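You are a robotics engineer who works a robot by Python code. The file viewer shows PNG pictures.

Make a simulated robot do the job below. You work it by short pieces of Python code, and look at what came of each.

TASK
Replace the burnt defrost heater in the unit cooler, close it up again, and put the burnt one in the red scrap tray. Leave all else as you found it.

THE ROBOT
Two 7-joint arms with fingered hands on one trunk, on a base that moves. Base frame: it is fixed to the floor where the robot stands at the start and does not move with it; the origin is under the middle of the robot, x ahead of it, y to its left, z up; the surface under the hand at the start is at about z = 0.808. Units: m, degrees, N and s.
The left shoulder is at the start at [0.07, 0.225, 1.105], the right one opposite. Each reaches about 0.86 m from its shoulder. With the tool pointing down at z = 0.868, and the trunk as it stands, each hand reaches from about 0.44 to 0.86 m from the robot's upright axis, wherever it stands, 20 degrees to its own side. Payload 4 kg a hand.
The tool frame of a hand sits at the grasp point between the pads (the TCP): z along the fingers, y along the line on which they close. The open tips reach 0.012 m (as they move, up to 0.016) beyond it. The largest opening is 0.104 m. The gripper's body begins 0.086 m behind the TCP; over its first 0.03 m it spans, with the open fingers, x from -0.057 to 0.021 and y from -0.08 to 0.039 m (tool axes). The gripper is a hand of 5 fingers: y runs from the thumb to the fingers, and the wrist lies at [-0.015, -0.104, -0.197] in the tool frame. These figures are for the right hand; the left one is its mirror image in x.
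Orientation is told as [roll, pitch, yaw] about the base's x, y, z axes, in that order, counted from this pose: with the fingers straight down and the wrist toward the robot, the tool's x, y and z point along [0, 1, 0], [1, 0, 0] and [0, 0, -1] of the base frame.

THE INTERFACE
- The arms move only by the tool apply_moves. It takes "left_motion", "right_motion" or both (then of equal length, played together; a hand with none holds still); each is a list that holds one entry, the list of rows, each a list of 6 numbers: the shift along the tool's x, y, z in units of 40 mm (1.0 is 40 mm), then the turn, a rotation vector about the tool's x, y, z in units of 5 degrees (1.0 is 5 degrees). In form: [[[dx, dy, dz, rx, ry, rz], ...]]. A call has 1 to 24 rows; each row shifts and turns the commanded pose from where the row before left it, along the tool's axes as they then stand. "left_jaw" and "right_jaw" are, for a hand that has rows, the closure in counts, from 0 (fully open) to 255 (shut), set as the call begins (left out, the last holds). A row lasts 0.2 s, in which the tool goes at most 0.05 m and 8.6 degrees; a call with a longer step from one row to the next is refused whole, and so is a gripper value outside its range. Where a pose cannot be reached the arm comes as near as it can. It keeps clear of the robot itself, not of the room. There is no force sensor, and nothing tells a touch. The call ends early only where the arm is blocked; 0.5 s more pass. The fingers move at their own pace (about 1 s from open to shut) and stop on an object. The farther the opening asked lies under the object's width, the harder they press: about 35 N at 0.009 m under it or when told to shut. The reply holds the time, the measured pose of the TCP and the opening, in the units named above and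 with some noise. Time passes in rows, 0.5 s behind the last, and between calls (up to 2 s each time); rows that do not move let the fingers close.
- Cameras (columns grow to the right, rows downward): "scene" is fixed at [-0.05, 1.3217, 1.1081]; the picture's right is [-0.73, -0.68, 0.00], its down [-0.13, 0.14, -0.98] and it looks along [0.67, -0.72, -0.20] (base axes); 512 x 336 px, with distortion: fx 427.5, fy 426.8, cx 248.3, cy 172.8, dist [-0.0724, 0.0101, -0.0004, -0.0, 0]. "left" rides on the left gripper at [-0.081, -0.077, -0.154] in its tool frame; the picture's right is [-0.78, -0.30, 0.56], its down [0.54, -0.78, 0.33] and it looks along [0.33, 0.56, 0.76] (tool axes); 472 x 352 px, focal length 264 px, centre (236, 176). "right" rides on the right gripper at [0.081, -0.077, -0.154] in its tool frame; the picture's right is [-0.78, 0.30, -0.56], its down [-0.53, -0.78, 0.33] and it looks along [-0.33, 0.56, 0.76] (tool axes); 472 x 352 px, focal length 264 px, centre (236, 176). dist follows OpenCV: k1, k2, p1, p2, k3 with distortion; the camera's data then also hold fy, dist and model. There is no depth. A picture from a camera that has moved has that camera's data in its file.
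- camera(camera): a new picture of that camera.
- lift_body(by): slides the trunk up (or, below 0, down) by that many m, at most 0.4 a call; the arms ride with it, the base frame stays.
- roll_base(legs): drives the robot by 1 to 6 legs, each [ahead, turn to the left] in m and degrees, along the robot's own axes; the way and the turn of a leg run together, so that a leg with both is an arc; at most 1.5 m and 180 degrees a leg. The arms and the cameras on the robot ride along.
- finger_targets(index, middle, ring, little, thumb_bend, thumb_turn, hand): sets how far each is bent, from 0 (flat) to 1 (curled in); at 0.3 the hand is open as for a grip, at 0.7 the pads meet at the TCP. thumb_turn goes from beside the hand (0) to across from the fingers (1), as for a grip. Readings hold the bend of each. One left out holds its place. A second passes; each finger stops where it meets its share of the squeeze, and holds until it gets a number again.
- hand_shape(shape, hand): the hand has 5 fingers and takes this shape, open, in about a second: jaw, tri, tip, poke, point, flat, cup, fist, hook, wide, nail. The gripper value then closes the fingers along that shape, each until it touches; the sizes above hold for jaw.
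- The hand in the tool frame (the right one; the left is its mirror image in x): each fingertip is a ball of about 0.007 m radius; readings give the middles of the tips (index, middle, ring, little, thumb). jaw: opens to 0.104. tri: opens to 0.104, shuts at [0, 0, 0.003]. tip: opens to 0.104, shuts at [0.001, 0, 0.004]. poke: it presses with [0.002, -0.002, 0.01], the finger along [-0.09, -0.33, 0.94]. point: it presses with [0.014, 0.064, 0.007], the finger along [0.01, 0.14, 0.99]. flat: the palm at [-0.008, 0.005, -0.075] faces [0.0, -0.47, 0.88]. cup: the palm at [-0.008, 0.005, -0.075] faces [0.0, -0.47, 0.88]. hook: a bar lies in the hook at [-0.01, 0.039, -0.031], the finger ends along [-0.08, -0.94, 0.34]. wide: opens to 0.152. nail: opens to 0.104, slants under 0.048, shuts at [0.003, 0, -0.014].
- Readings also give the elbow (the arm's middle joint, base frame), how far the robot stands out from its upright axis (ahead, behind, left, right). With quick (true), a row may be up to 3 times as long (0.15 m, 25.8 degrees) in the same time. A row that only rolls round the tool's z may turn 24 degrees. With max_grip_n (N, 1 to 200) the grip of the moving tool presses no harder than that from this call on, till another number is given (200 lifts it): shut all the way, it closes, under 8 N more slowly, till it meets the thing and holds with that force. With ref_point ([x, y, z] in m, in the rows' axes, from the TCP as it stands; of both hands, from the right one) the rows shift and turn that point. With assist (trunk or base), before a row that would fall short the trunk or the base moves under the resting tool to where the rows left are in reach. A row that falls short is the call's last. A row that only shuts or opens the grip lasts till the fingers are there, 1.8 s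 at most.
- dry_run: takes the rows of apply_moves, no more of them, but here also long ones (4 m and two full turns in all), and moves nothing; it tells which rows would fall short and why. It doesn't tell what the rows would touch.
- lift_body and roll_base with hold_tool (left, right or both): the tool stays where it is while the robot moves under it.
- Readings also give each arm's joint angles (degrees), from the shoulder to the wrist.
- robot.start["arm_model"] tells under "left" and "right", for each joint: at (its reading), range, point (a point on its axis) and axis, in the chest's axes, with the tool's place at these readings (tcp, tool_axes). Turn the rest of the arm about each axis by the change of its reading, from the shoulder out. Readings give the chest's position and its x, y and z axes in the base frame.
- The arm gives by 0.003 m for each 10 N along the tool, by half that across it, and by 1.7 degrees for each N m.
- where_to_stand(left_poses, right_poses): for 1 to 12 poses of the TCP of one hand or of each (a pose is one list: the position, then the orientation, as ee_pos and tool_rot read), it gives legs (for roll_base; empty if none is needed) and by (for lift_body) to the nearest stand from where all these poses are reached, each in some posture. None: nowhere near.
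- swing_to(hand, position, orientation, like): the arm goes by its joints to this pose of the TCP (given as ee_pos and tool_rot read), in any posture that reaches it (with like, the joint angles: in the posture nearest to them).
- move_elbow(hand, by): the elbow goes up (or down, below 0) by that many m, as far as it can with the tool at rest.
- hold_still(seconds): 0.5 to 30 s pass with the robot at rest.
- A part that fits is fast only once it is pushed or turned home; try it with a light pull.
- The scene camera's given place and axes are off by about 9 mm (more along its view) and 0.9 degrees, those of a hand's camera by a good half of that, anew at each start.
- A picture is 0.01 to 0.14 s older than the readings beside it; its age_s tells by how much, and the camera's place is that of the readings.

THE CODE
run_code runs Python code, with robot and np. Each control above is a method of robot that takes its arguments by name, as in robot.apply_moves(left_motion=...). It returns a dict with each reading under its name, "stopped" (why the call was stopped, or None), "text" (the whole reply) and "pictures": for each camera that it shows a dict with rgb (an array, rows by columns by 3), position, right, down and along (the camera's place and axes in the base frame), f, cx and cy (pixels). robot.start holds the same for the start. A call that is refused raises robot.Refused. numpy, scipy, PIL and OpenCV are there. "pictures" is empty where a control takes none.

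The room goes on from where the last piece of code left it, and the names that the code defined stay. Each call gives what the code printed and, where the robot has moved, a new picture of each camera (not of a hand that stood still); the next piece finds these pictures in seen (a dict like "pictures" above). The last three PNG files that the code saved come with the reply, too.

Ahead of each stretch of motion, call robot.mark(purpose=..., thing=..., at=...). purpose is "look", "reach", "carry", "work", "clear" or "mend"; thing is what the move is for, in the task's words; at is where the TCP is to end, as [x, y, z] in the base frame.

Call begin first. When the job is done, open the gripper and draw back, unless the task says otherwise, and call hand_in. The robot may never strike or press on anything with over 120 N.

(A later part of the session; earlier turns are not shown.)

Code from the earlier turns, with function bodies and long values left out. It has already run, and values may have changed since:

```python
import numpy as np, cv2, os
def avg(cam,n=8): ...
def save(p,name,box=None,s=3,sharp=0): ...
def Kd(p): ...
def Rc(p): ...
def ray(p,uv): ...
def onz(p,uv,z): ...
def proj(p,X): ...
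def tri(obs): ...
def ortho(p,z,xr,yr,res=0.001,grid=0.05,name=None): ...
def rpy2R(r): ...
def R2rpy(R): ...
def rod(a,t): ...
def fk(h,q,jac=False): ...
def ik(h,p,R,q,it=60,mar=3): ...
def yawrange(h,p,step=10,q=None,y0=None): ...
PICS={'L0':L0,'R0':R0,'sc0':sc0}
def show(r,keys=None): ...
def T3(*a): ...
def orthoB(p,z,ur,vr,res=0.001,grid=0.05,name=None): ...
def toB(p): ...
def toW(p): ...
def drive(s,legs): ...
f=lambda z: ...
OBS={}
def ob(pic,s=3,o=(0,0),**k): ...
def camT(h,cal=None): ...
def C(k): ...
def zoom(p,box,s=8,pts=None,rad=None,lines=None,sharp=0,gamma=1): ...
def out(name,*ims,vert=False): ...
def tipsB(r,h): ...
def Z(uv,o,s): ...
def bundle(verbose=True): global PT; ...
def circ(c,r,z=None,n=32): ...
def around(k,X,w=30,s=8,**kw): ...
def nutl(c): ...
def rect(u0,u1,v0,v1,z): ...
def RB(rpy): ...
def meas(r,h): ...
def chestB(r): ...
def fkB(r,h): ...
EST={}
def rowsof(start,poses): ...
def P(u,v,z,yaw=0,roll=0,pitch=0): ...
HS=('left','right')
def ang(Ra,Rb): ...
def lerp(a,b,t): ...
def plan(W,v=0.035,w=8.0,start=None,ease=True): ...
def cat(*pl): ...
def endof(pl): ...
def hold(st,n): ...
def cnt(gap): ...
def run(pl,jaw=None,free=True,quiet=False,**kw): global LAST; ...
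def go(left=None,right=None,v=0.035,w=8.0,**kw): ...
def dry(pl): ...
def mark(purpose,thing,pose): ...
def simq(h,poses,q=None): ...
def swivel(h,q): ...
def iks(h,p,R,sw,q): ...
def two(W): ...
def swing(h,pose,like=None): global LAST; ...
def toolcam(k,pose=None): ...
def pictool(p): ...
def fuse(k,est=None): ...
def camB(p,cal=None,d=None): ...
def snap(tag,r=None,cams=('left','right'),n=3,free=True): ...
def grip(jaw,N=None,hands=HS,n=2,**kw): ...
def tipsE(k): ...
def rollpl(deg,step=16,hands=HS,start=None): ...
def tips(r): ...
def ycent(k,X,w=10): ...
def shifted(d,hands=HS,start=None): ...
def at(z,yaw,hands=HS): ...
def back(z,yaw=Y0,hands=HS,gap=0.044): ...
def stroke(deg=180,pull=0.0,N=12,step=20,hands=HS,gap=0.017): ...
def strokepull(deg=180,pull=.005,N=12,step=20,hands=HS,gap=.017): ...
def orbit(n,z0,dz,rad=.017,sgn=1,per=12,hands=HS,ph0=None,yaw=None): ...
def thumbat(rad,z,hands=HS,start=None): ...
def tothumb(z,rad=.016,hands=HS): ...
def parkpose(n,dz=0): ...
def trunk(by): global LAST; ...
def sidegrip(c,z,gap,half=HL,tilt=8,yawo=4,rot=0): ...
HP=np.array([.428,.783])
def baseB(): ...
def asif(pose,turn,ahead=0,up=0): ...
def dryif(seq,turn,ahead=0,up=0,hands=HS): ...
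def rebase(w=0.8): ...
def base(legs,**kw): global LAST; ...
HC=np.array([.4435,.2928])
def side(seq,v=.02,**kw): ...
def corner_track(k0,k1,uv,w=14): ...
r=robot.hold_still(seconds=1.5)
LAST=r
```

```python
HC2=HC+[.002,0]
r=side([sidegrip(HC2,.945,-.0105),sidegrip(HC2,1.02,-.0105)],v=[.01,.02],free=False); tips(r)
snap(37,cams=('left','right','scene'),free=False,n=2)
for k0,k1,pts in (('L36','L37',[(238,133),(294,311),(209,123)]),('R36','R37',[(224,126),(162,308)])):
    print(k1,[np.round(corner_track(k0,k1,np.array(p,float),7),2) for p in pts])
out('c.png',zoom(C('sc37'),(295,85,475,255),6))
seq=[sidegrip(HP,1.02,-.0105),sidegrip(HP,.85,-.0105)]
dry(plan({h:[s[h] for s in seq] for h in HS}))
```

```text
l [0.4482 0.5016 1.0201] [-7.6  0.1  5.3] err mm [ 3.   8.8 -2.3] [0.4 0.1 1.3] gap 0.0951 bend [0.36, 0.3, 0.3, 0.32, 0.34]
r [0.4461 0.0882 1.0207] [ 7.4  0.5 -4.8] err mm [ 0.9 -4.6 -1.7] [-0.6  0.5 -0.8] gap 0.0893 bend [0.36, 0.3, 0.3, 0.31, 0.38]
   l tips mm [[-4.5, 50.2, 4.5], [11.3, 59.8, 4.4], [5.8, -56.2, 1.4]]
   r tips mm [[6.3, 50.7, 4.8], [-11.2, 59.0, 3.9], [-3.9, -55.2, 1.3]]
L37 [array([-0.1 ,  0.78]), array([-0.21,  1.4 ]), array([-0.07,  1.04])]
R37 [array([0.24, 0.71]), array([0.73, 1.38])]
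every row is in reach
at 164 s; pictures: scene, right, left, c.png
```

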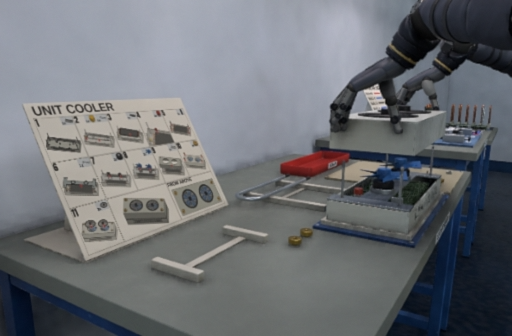

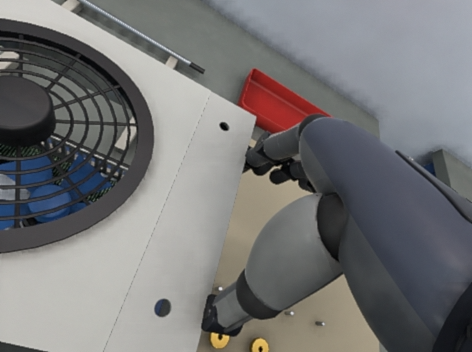

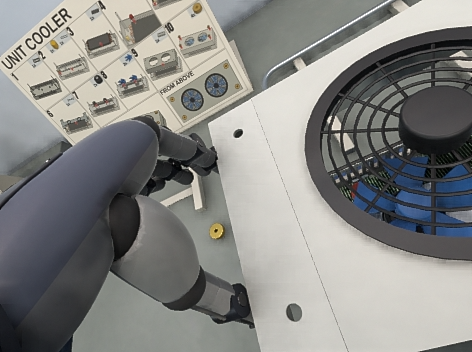

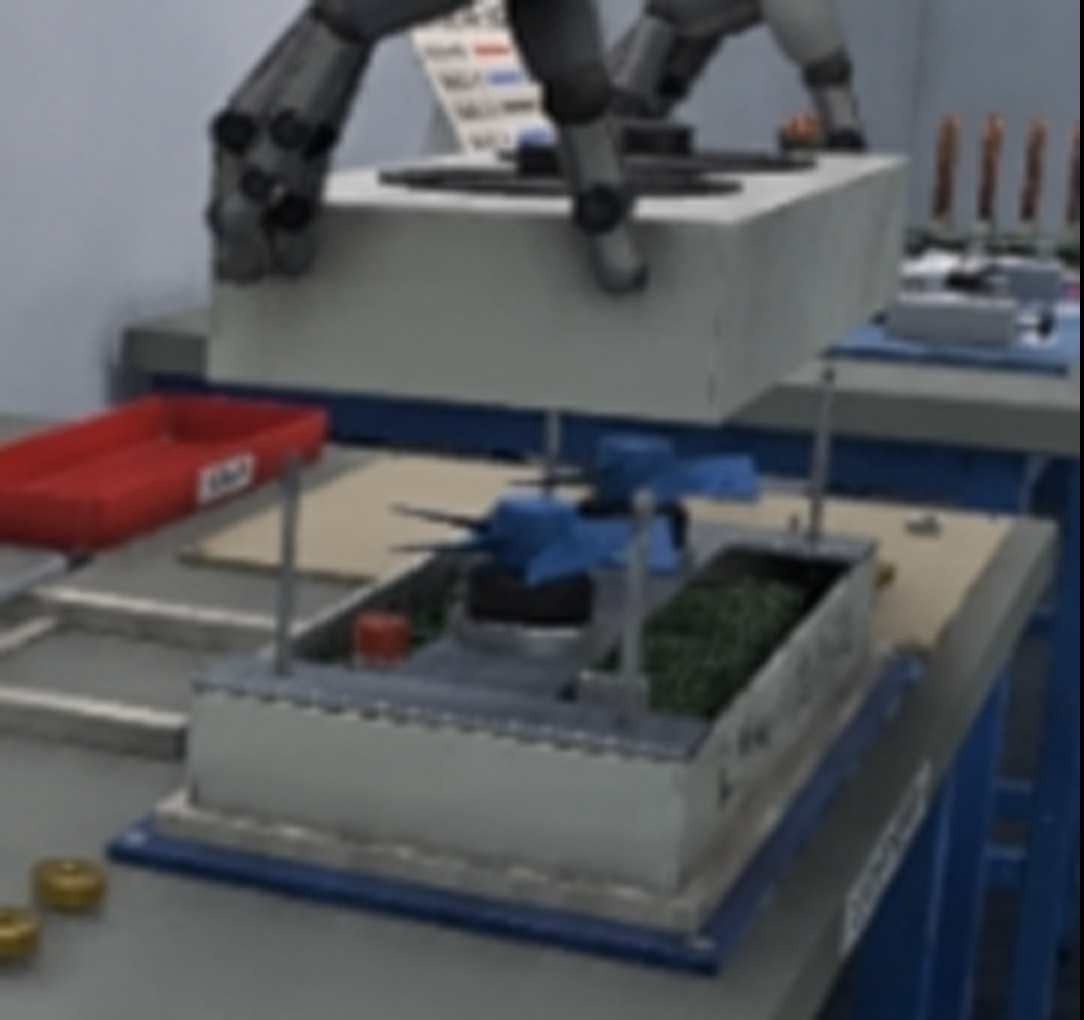

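```python
def zfit(k,uvpx,u,v,z0=.78,z1=1.1):
    zs=np.arange(z0,z1,.0002); d=np.linalg.norm(proj(C(k),np.c_[np.full(len(zs),u),np.full(len(zs),v),zs])-uvpx,axis=1); return zs[d.argmin()],d.min()
zb=[zfit('sc37',Z((722,423),(295,85),6),.358,.494),zfit('sc37',Z((210,380),(295,85),6),.527,.494)]; print(zb)
HP=np.array([.425,.783]); drop=np.mean([z[0] for z in zb])-.7985
zt=1.02-drop-.002; print('tips z',zt)
seq=[sidegrip(HP+[0,-.03],1.02,-.0105),sidegrip(HP,.99,-.0105),sidegrip(HP,zt+.02,-.0105),sidegrip(HP,zt,-.0105)]
pl=plan({h:[s[h] for s in seq] for h in HS},v=[.032,.025,.025,.007]); print(len(pl['left']))
# gentle start
pl0={h:[lerp(EST[h],pl[h][0],.4)]+pl[h] for h in HS}
n1=17; r=run({h:pl0[h] for h in HS},free=False); tips(r); show(r)
snap(38,cams=('left','right','scene'),free=False,n=2)
out('c.png',zoom(C('sc38'),(150,120,450,336),4))
```

```text
[(np.float64(0.9727999999999788), np.float64(0.5852897848864427)), (np.float64(0.970799999999979), np.float64(0.19980580152787403))]
tips z 0.8447000000000211
25
l [0.4241 0.9911 0.8476] [-7.7 -0.1  5.2] err mm [-0.7  8.1  0.5] [ 0.3 -0.1  1.2] gap 0.0942 bend [0.37, 0.3, 0.3, 0.31, 0.35]
r [0.4262 0.5778 0.8466] [ 7.3  0.3 -4.5] err mm [ 1.4 -5.2 -0.5] [-0.7  0.4 -0.5] gap 0.0899 bend [0.37, 0.3, 0.3, 0.31, 0.38]
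   l tips mm [[-5.6, 48.2, 4.5], [11.3, 59.8, 4.4], [4.1, -56.1, 1.1]]
   r tips mm [[4.2, 49.2, 5.2], [-11.2, 59.0, 3.9], [-3.9, -55.2, 1.3]]
stopped: None t 172.6
left [0.229  1.0534 0.8476] [-7.7, -0.1, 16.1] gap 0.0942 bend [0.37, 0.3, 0.3, 0.31, 0.35, 1.0] q [68.7, 56.9, -71.2, 37.2, 111.4, -54.4, -38.9]
right [0.3092 0.648  0.8466] [7.3, 0.3, 6.4] gap 0.0899 bend [0.37, 0.3, 0.3, 0.31, 0.38, 1.0] q [77.0, -9.7, -96.1, 75.8, -138.7, 88.0, -69.1]
base [-0.1045, 0.2761, 25.2] chest [-0.104, 0.2764, 1.1554]
at 173 s; pictures: scene, right, left, c.png
```

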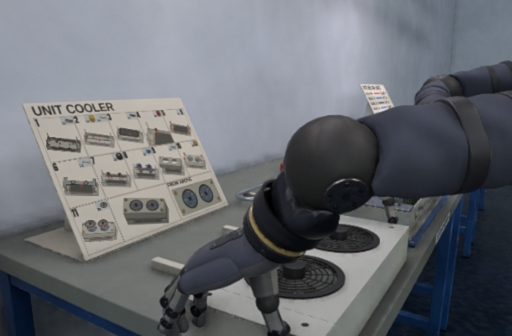

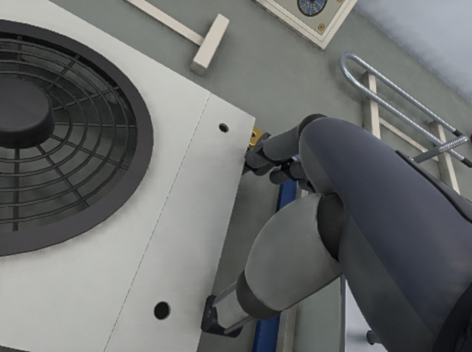

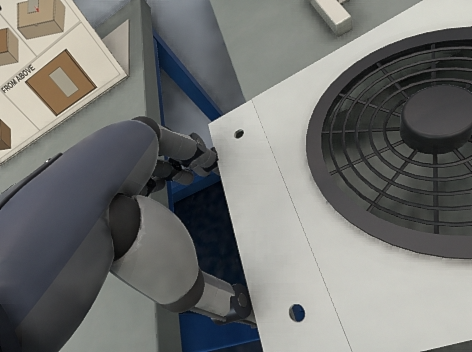

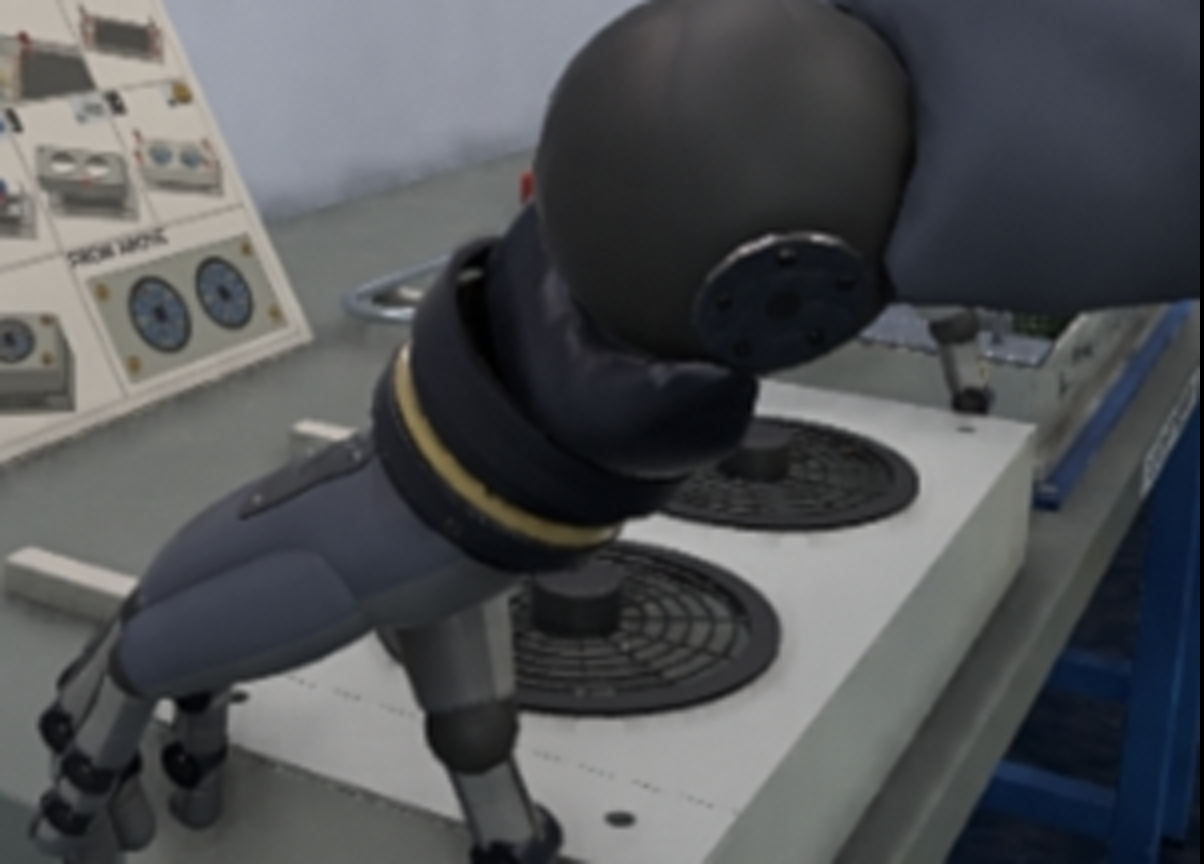

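```python
mark('clear','housing of the unit cooler',sidegrip(HP,.99,.005)['right'])
HP2=HP+[0,.0012]
r=side([sidegrip(HP2,zt,.005)],v=.005); tips(r)
snap(39,cams=('left','right'))
ZT_PARK=zt
mark('reach','fan bridge',P(.44,.40,1.03))
W={'left':[sidegrip(HP2,.92,.008)['left'],P(.43,.90,1.0,0,-4),P(.44,.66,1.03,0)],'right':[sidegrip(HP2,.92,.005)['right'],P(.43,.55,1.01,0,4),P(.44,.37,1.04,0)]}
pl=plan(W,v=[.02,.03,.04]); dry(pl); r=run(pl)
snap(40,cams=('left','right','scene'),n=5)
out('a.png',zoom(C('R40'),(0,0,472,352),3));out('b.png',zoom(C('L40'),(0,0,472,352),3))
out('c.png',zoom(C('sc40'),(300,130,470,255),8))
```

```text
l [0.4254 0.9989 0.8448] [-8.2  0.   3.9] err mm [ 0.6 -0.8 -2.3] [-0.2 -0.  -0.1] gap 0.0979 bend [0.31, 0.3, 0.3, 0.31, 0.33]
r [0.424  0.5707 0.8484] [ 7.8  0.2 -3.8] err mm [-0.8  2.   1.3] [-0.2  0.2  0.2] gap 0.0899 bend [0.31, 0.3, 0.3, 0.31, 0.38]
   l tips mm [[-6.3, 57.0, 3.0], [11.3, 59.8, 4.4], [-0.3, -60.2, 1.6]]
   r tips mm [[5.9, 58.8, 1.2], [-11.2, 59.0, 3.9], [3.5, -55.0, 0.9]]
every row is in reach
l [0.4406 0.6602 1.0301] [-0.2 -0.2 -0.1] err mm [0.6 0.2 0.1] [-0.2 -0.2 -0.1] gap 0.0979 bend [0.31, 0.3, 0.3, 0.31, 0.33]
r [0.4398 0.3723 1.0413] [ 0.3 -0.1  0.4] err mm [-0.2  2.3  1.3] [ 0.3 -0.1  0.4] gap 0.0955 bend [0.31, 0.3, 0.3, 0.31, 0.34]
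at 181 s; pictures: scene, right, left, a.png, b.png, c.png
```

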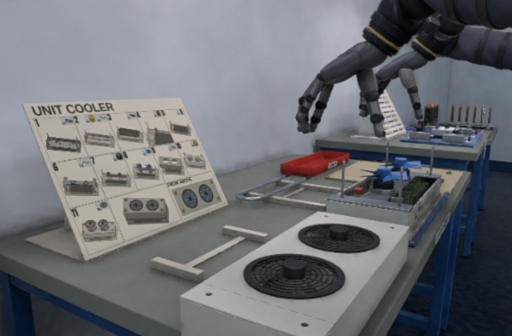

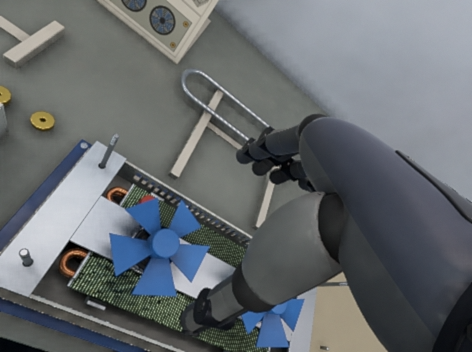

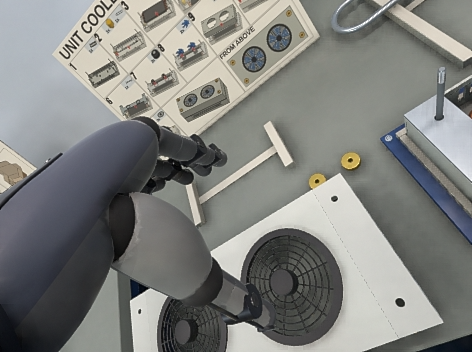

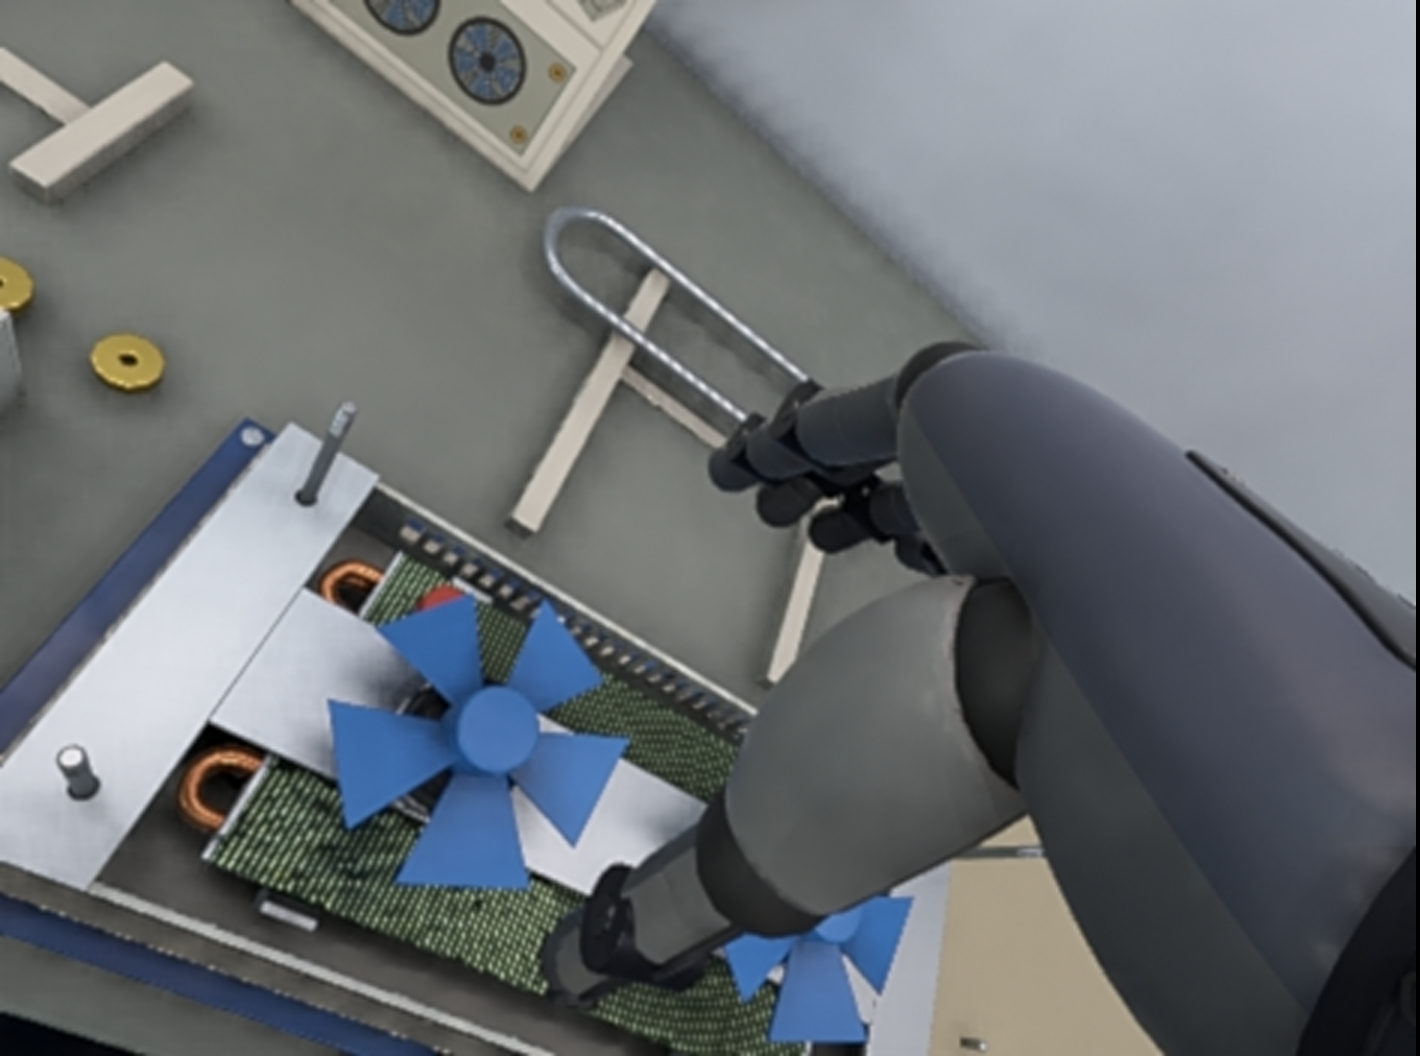

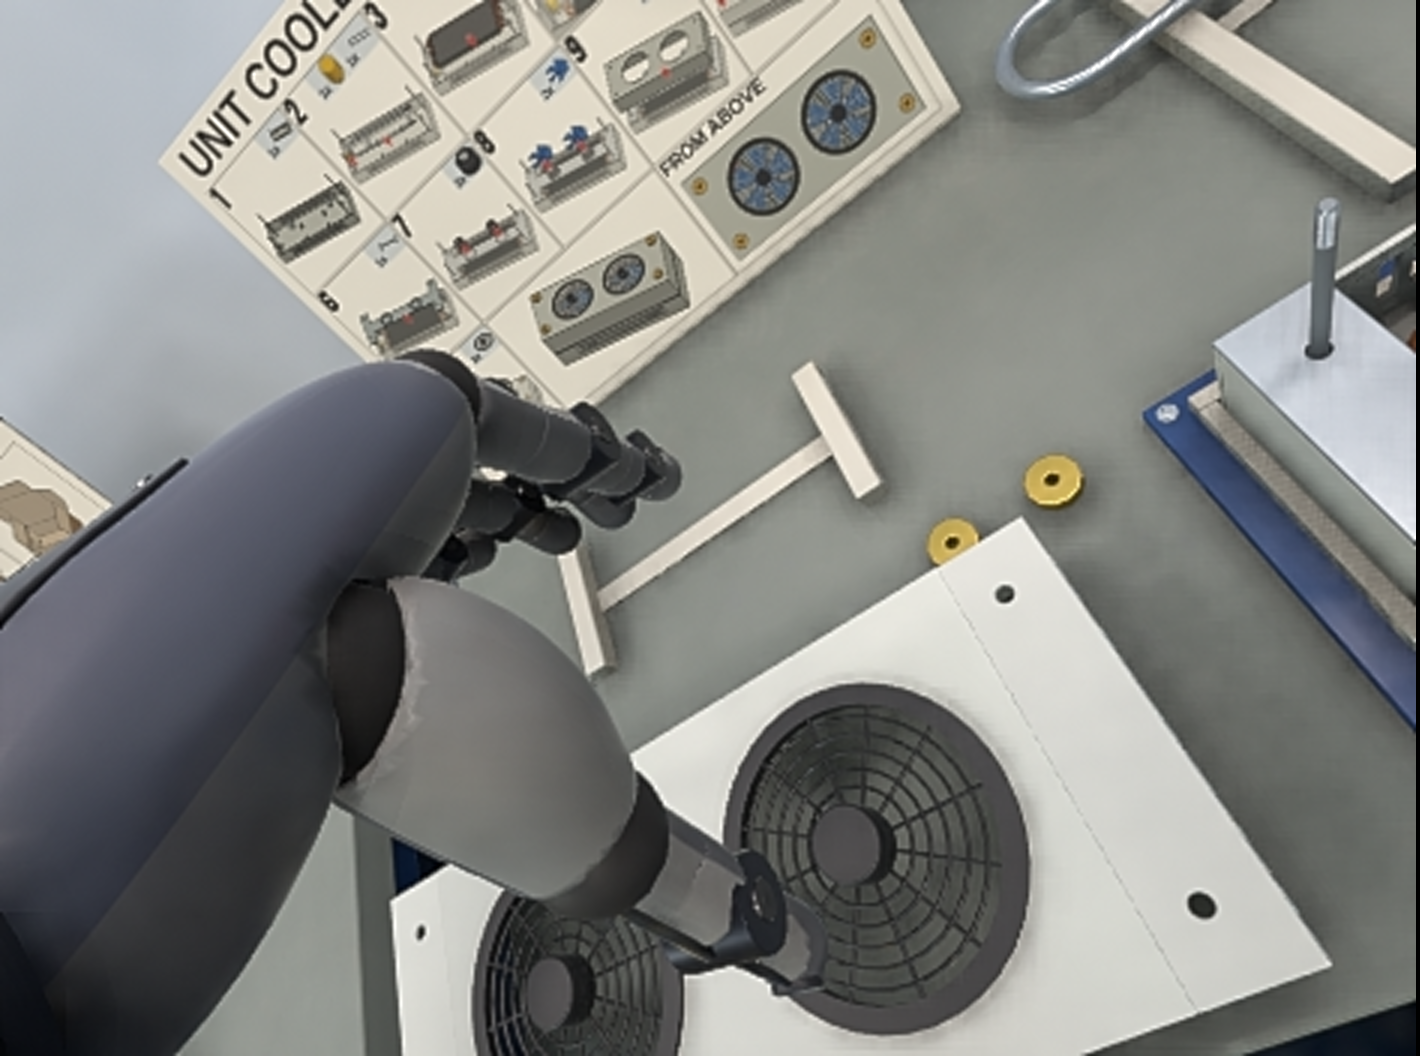

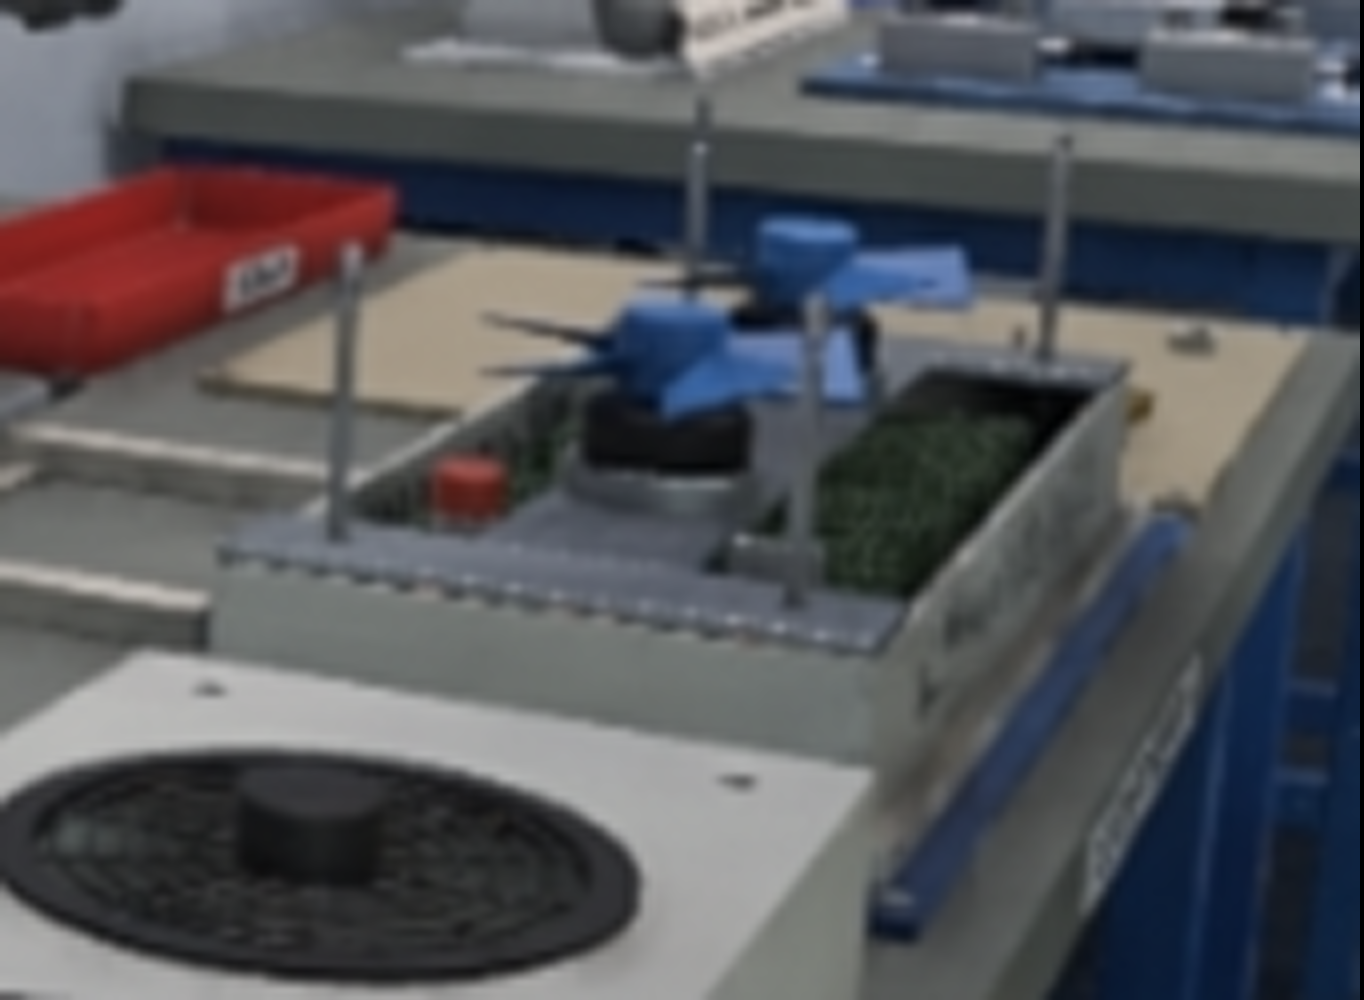

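```python
out('a.png',ortho(C('R40'),0.8635,(0.33,0.56),(0.05,0.53),0.00035,0.02))
out('b.png',zoom(C('R40'),(45,165,185,320),9,gamma=.8))
for n,o in dict(bFL=[('R40',Z((292,423),(0,0),3)),('L40',Z((1214,343),(0,0),3)),('sc40',Z((217,550),(300,130),8))],
  holeFL=[('R40',Z((306,497),(0,0),3)),('L40',Z((1319,350),(0,0),3))],sFL=[('R40',Z((348,408),(0,0),3)),('L40',Z((1327,205),(0,0),3))],
  fanL=[('R40',Z((497,729),(0,0),3)),('sc40',Z((675,310),(300,130),8))],red=[('R40',Z((443,606),(0,0),3)),('sc40',Z((470,464),(300,130),8))],
  pkFL=[('R40',Z((128,359),(0,0),3)),('L40',Z((1052,479),(0,0),3)),('L32',Z((637,560),(0,0),3))],
  railL=[('R40',Z((167,62),(0,0),3)),('L40',Z((812,362),(0,0),3))],railL2=[('R40',Z((10,166),(0,0),3)),('L40',Z((858,499),(0,0),3))]).items():
    print(n,tri([(C(k),uv) for k,uv in o]))
for n,uv in dict(FR=(1022,517),NR=(1332,965),FL=(391,901),hFR=(1005,594),hNR=(1202,905),hFL=(420,933)).items(): print('housing',n,onz(C('L40'),Z(uv,(0,0),3),.863))
```

```text
bFL (array([0.529 , 0.4919, 0.8629]), [array([-0.3,  0.3]), array([ 0.3, -0. ]), array([-0.3, -0.1])])
holeFL (array([0.5046, 0.4705, 0.8632]), [array([-0.1,  0.1]), array([-0.1, -0.1])])
sFL (array([0.5048, 0.4704, 0.9428]), [array([ 0.1, -0.1]), array([0.1, 0.1])])
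fanL (array([0.4436, 0.3727, 0.9179]), [array([ 0. , -0.1]), array([0., 0.])])
red (array([0.4894, 0.4039, 0.8738]), [array([-0. ,  0.1]), array([-0., -0.])])
pkFL (array([0.54  , 0.5656, 0.812 ]), [array([-0.4, -0.2]), array([0.1, 0.1]), array([ 0.3, -0.4])])
railL (array([0.6597, 0.631 , 0.8459]), [array([-0.3,  0.6]), array([-0.3, -0.4])])
railL2 (array([0.5911, 0.6511, 0.8093]), [array([ 0.1, -0.1]), array([0.1, 0.1])])
housing FR [0.508  0.5852 0.863 ]
housing NR [0.3389 0.5834 0.863 ]
housing FL [0.5041 0.9846 0.863 ]
housing hFR [0.4832 0.6068 0.863 ]
housing hNR [0.3635 0.6054 0.863 ]
housing hFL [0.4793 0.9629 0.863 ]
at 181 s; pictures: a.png, b.png
```

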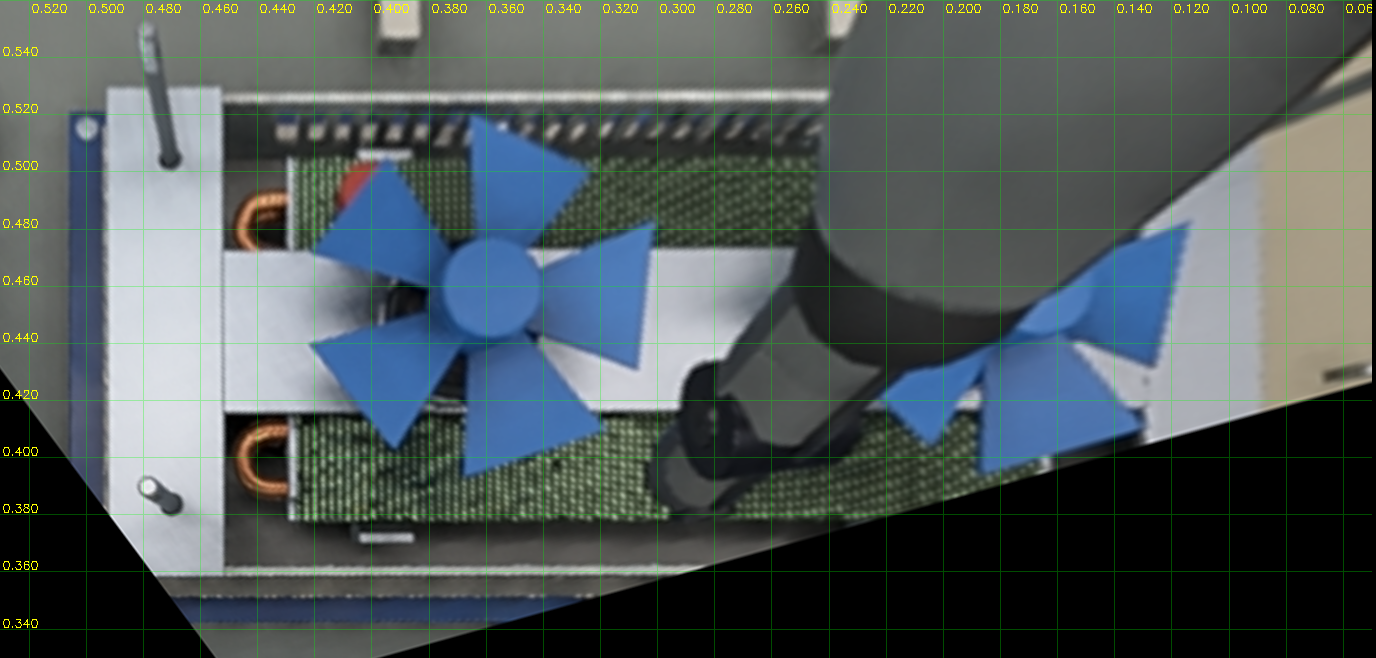

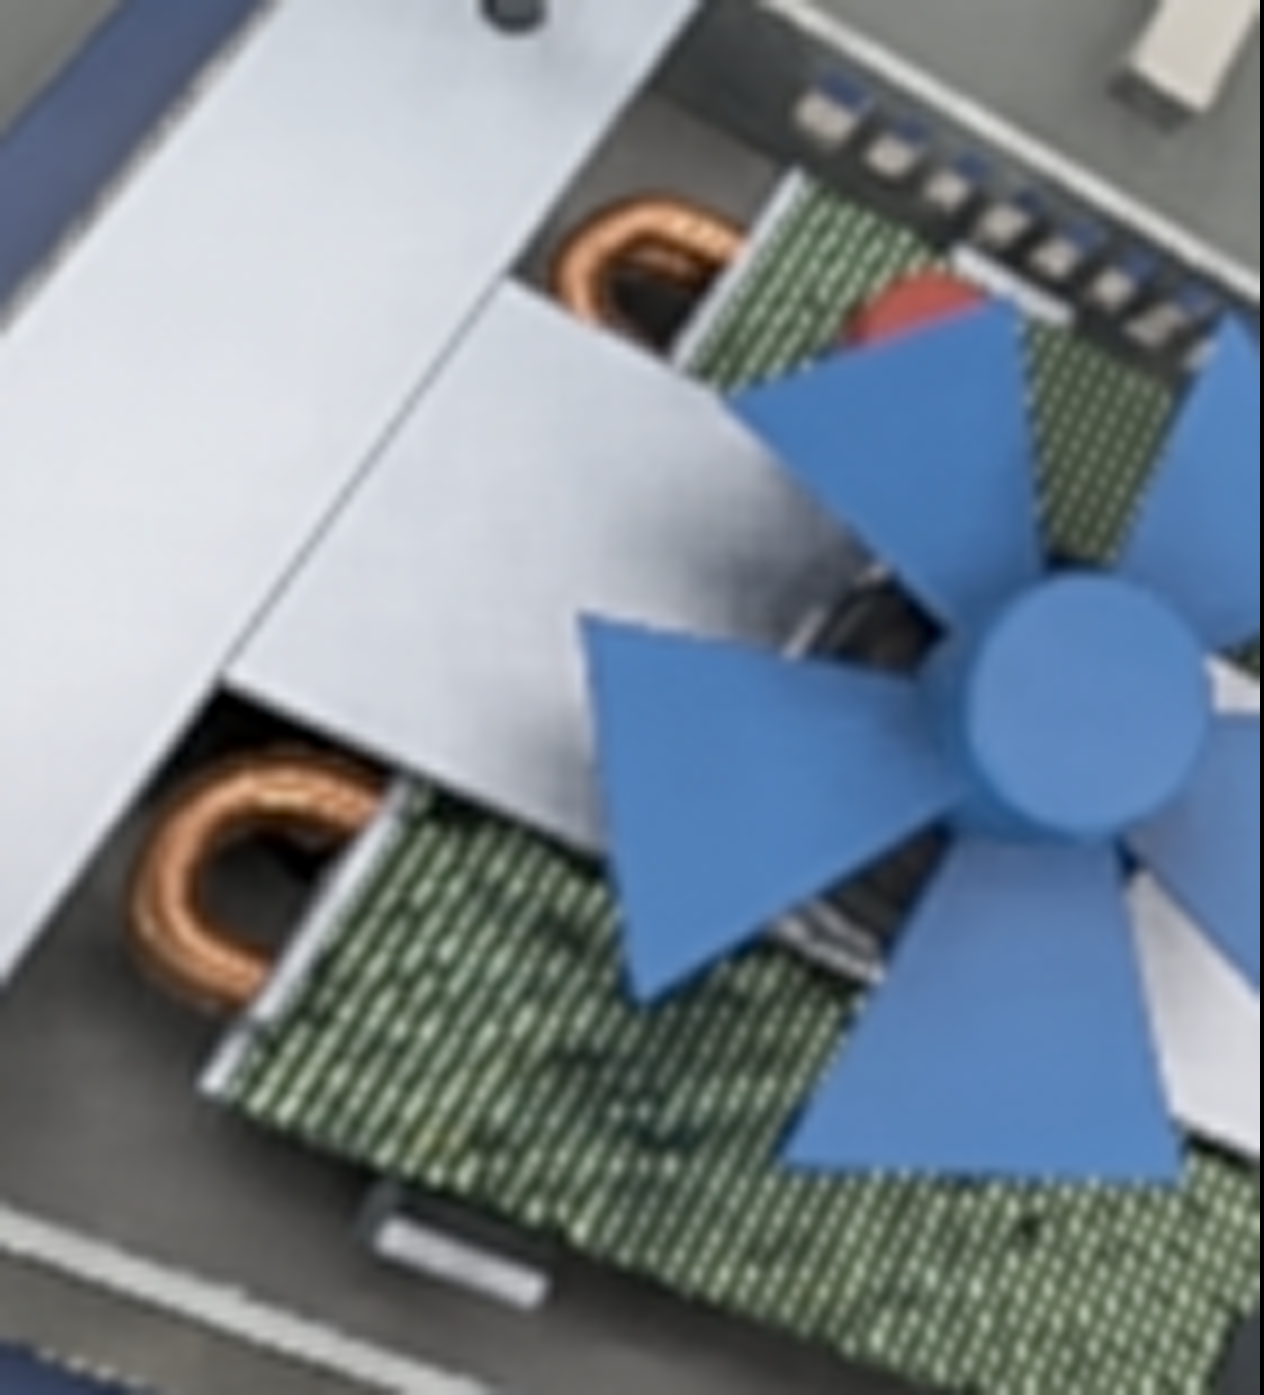

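```python
seqL=[{'left':p} for p in (P(.444,.289,1.0),P(.444,.289,.864),P(.444,.289,.975),P(.652,.74,.975),P(.652,.74,.814))]
seqR=[{'right':p} for p in (P(.444,.297,1.0),P(.444,.297,.82),P(.444,.297,1.0),P(.60,-.12,1.0),P(.60,-.12,.83),P(.70,-.12,.93),P(.815,-.11,.90),P(.815,-.11,.82),P(.815,-.11,.9),P(.765,.3,.9),P(.765,.3,.82))]
for t,ah in ((0,.06),(-6,.07),(-10,.08),(-14,.08),(-8,.09)):
    dryif(seqL,t,ah,hands=('left',)); dryif(seqR,t,ah,hands=('right',))
```

```text
turn 0 ahead 0.06: left hand would fall short: row 5, 6, 7, 8, 9, 10, 11, 12, 13, 14 (row 5: the arm would meet the other arm; short by 0.017 m and 0.0 degrees; another posture of the arm reaches the last pose; with assist the robot looks for a place from which the rows are in reach)
turn 0 ahead 0.06: right hand would fall short: row 16, 17, 18 (row 16: joint 7 at its end (1 is at the shoulder); short by 0.038 m and 0.0 degrees; another posture of the arm reaches the last pose; with assist the robot looks for a place from which the rows are in reach)
turn -6 ahead 0.07: left hand would fall short: row 6, 7, 8 (row 6: the arm would meet the other arm; short by 0.048 m and 1.0 degrees; another posture of the arm reaches the last pose; with assist the robot looks for a place from which the rows are in reach)
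turn -6 ahead 0.07: right hand would fall short: row 16, 17, 18 (row 16: joint 7 at its end (1 is at the shoulder); short by 0.028 m and 0.0 degrees; another posture of the arm reaches the last pose; with assist the robot looks for a place from which the rows are in reach)
turn -10 ahead 0.08: every row is in reach
turn -10 ahead 0.08: right hand would fall short: row 16, 17, 18 (row 16: joint 7 at its end (1 is at the shoulder); short by 0.025 m and 0.0 degrees; another posture of the arm reaches the last pose; with assist the robot looks for a place from which the rows are in reach)
turn -14 ahead 0.08: every row is in reach
turn -14 ahead 0.08: right hand would fall short: row 16, 17, 18 (row 16: joint 7 at its end (1 is at the shoulder); short by 0.032 m and 0.0 degrees; another posture of the arm reaches the last pose; with assist the robot looks for a place from which the rows are in reach)
turn -8 ahead 0.09: every row is in reach
turn -8 ahead 0.09: right hand would fall short: row 16, 17, 18 (row 16: joint 7 at its end (1 is at the shoulder); short by 0.008 m and 0.0 degrees; another posture of the arm reaches the last pose; with assist the robot looks for a place from which the rows are in reach)
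at 183 s; pictures: scene
```

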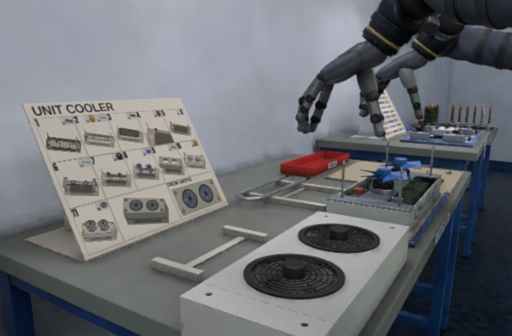

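```python
mark('reach','fan bridge',P(.444,.289,.865))
r=base([[0.10,-9]])
snap(41,cams=('left','right'))
W={'left':[P(.50,.44,1.02,-4),P(.444,.289,.975,0)],'right':[P(.50,.14,1.04,-4),P(.444,.03,1.02,0,6)]}
pl=plan(W,v=.035); dry(pl); r=run(pl,jaw={'left':cnt(.082),'right':0},max_grip_n=30); show(r)
snap(42,cams=('left','right','scene'),n=5)
out('a.png',zoom(C('R41'),(0,0,472,352),3));out('b.png',zoom(C('L42'),(0,0,472,352),3));out('c.png',zoom(C('R42'),(0,0,472,352),3))
```

```text
l [0.5877 0.5982 1.0311] err [ 0.1 -0.7  1.1]
r [0.5412 0.313  1.041 ] err [-2.   0.2  0.7]
base [0.0477 0.3091 1.1579] 5.45 None
right hand would fall short: row 9, 10 (row 9: joint 4 at its end (1 is at the shoulder); short by 0.008 m and 0.0 degrees; the last pose is in reach with the trunk moved by -0.05 m; with assist the robot looks for a place from which the rows are in reach)
!! t: 188.4
left_ee_pos: [0.3907, 0.4153, 0.9897]
left_tool_rot: [-0.1, 0.1, 9.5]
left_finger_gap: 0.0807
left_shape: jaw
left_bend: [0.39, 0.39, 0.39, 0.41, 0.39, 0.99]
left_fingertips: [[-0.005, 0.0469, 0.0037], [0.0115, 0.0479, 0.0036], [0.0283, 0.0482, 0.0], [0.0421, 0.0456, -0.0144], [0.0005, -0.048, 0.0026]]
left_joint angles: [93.7, 19.5, -86.5, 126.7, 59.0, -97.8, 97.4]
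left_elbow: [0.2686, 0.723, 1.1748]
right_ee_pos: [0.4442, 0.1591, 1.0286]
right_tool_rot: [3.7, 0.3, 9.2]
right_finger_gap: 0.0955
right_shape: jaw
right_bend: [0.31, 0.3, 0.3, 0.31, 0.34, 0.97]
right_fingertips: [[0.0059, 0.0588, 0.0012], [-0.0112, 0.059, 0.0039], [-0.0281, 0.0602, 0.0015], [-0.0432, 0.0557, -0.0185], [0.0, -0.06, 0.0003]]
right_joint angles: [102.8, 83.1, -85.0, 143.7, -107.8, 82.4, -110.2]
right_elbow: [0.2661, -0.1808, 1.1699]
right hand out of reach, approached as far as the arm can: row 9 (row 9: joint 4 at its end (1 is at the shoulder); short by 0.009 m and 0.0 degrees)
left joints allow a turn about the tool's z of: [250.0, -100.0]
right joints allow a turn about the tool's z of: [0.0, -40.0]
trunk travel left (down, up): [-0.652, 0.288]
robot x, y, heading: [-0.0148, 0.3094, 16.4]
stands out: [0.49, 0.27, 0.378, 0.617]
chest position: [-0.0122, 0.3112, 1.154]
chest axes: [[0.9596, 0.2813, 0.0], [-0.2813, 0.9596, 0.0004], [0.0001, -0.0003, 1.0]]
l [0.4622 0.3339 0.9897] [-0.1  0.1 -1.4] err mm [18.2 44.9 14.7] [-0.1  0.1 -1.4] gap 0.0807 bend [0.39, 0.39, 0.39, 0.41, 0.39]
   off by [0.0182 0.0449 0.0147]
r [0.4663 0.0722 1.0286] [ 3.7  0.3 -1.7] err mm [22.3 42.2  8.6] [-2.3  0.3 -1.7] gap 0.0955 bend [0.31, 0.3, 0.3, 0.31, 0.34]
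   off by [0.0223 0.0422 0.0086]
stopped: None t 188.4
left [0.3907 0.4153 0.9897] [-0.1, 0.1, 9.5] gap 0.0807 bend [0.39, 0.39, 0.39, 0.41, 0.39, 0.99] q [93.7, 19.5, -86.5, 126.7, 59.0, -97.8, 97.4]
right [0.4442 0.1591 1.0286] [3.7, 0.3, 9.2] gap 0.0955 bend [0.31, 0.3, 0.3, 0.31, 0.34, 0.97] q [102.8, 83.1, -85.0, 143.7, -107.8, 82.4, -110.2]
base [-0.0148, 0.3094, 16.4] chest [-0.0122, 0.3112, 1.154]
at 190 s; pictures: scene, right, left, a.png, b.png, c.png
```

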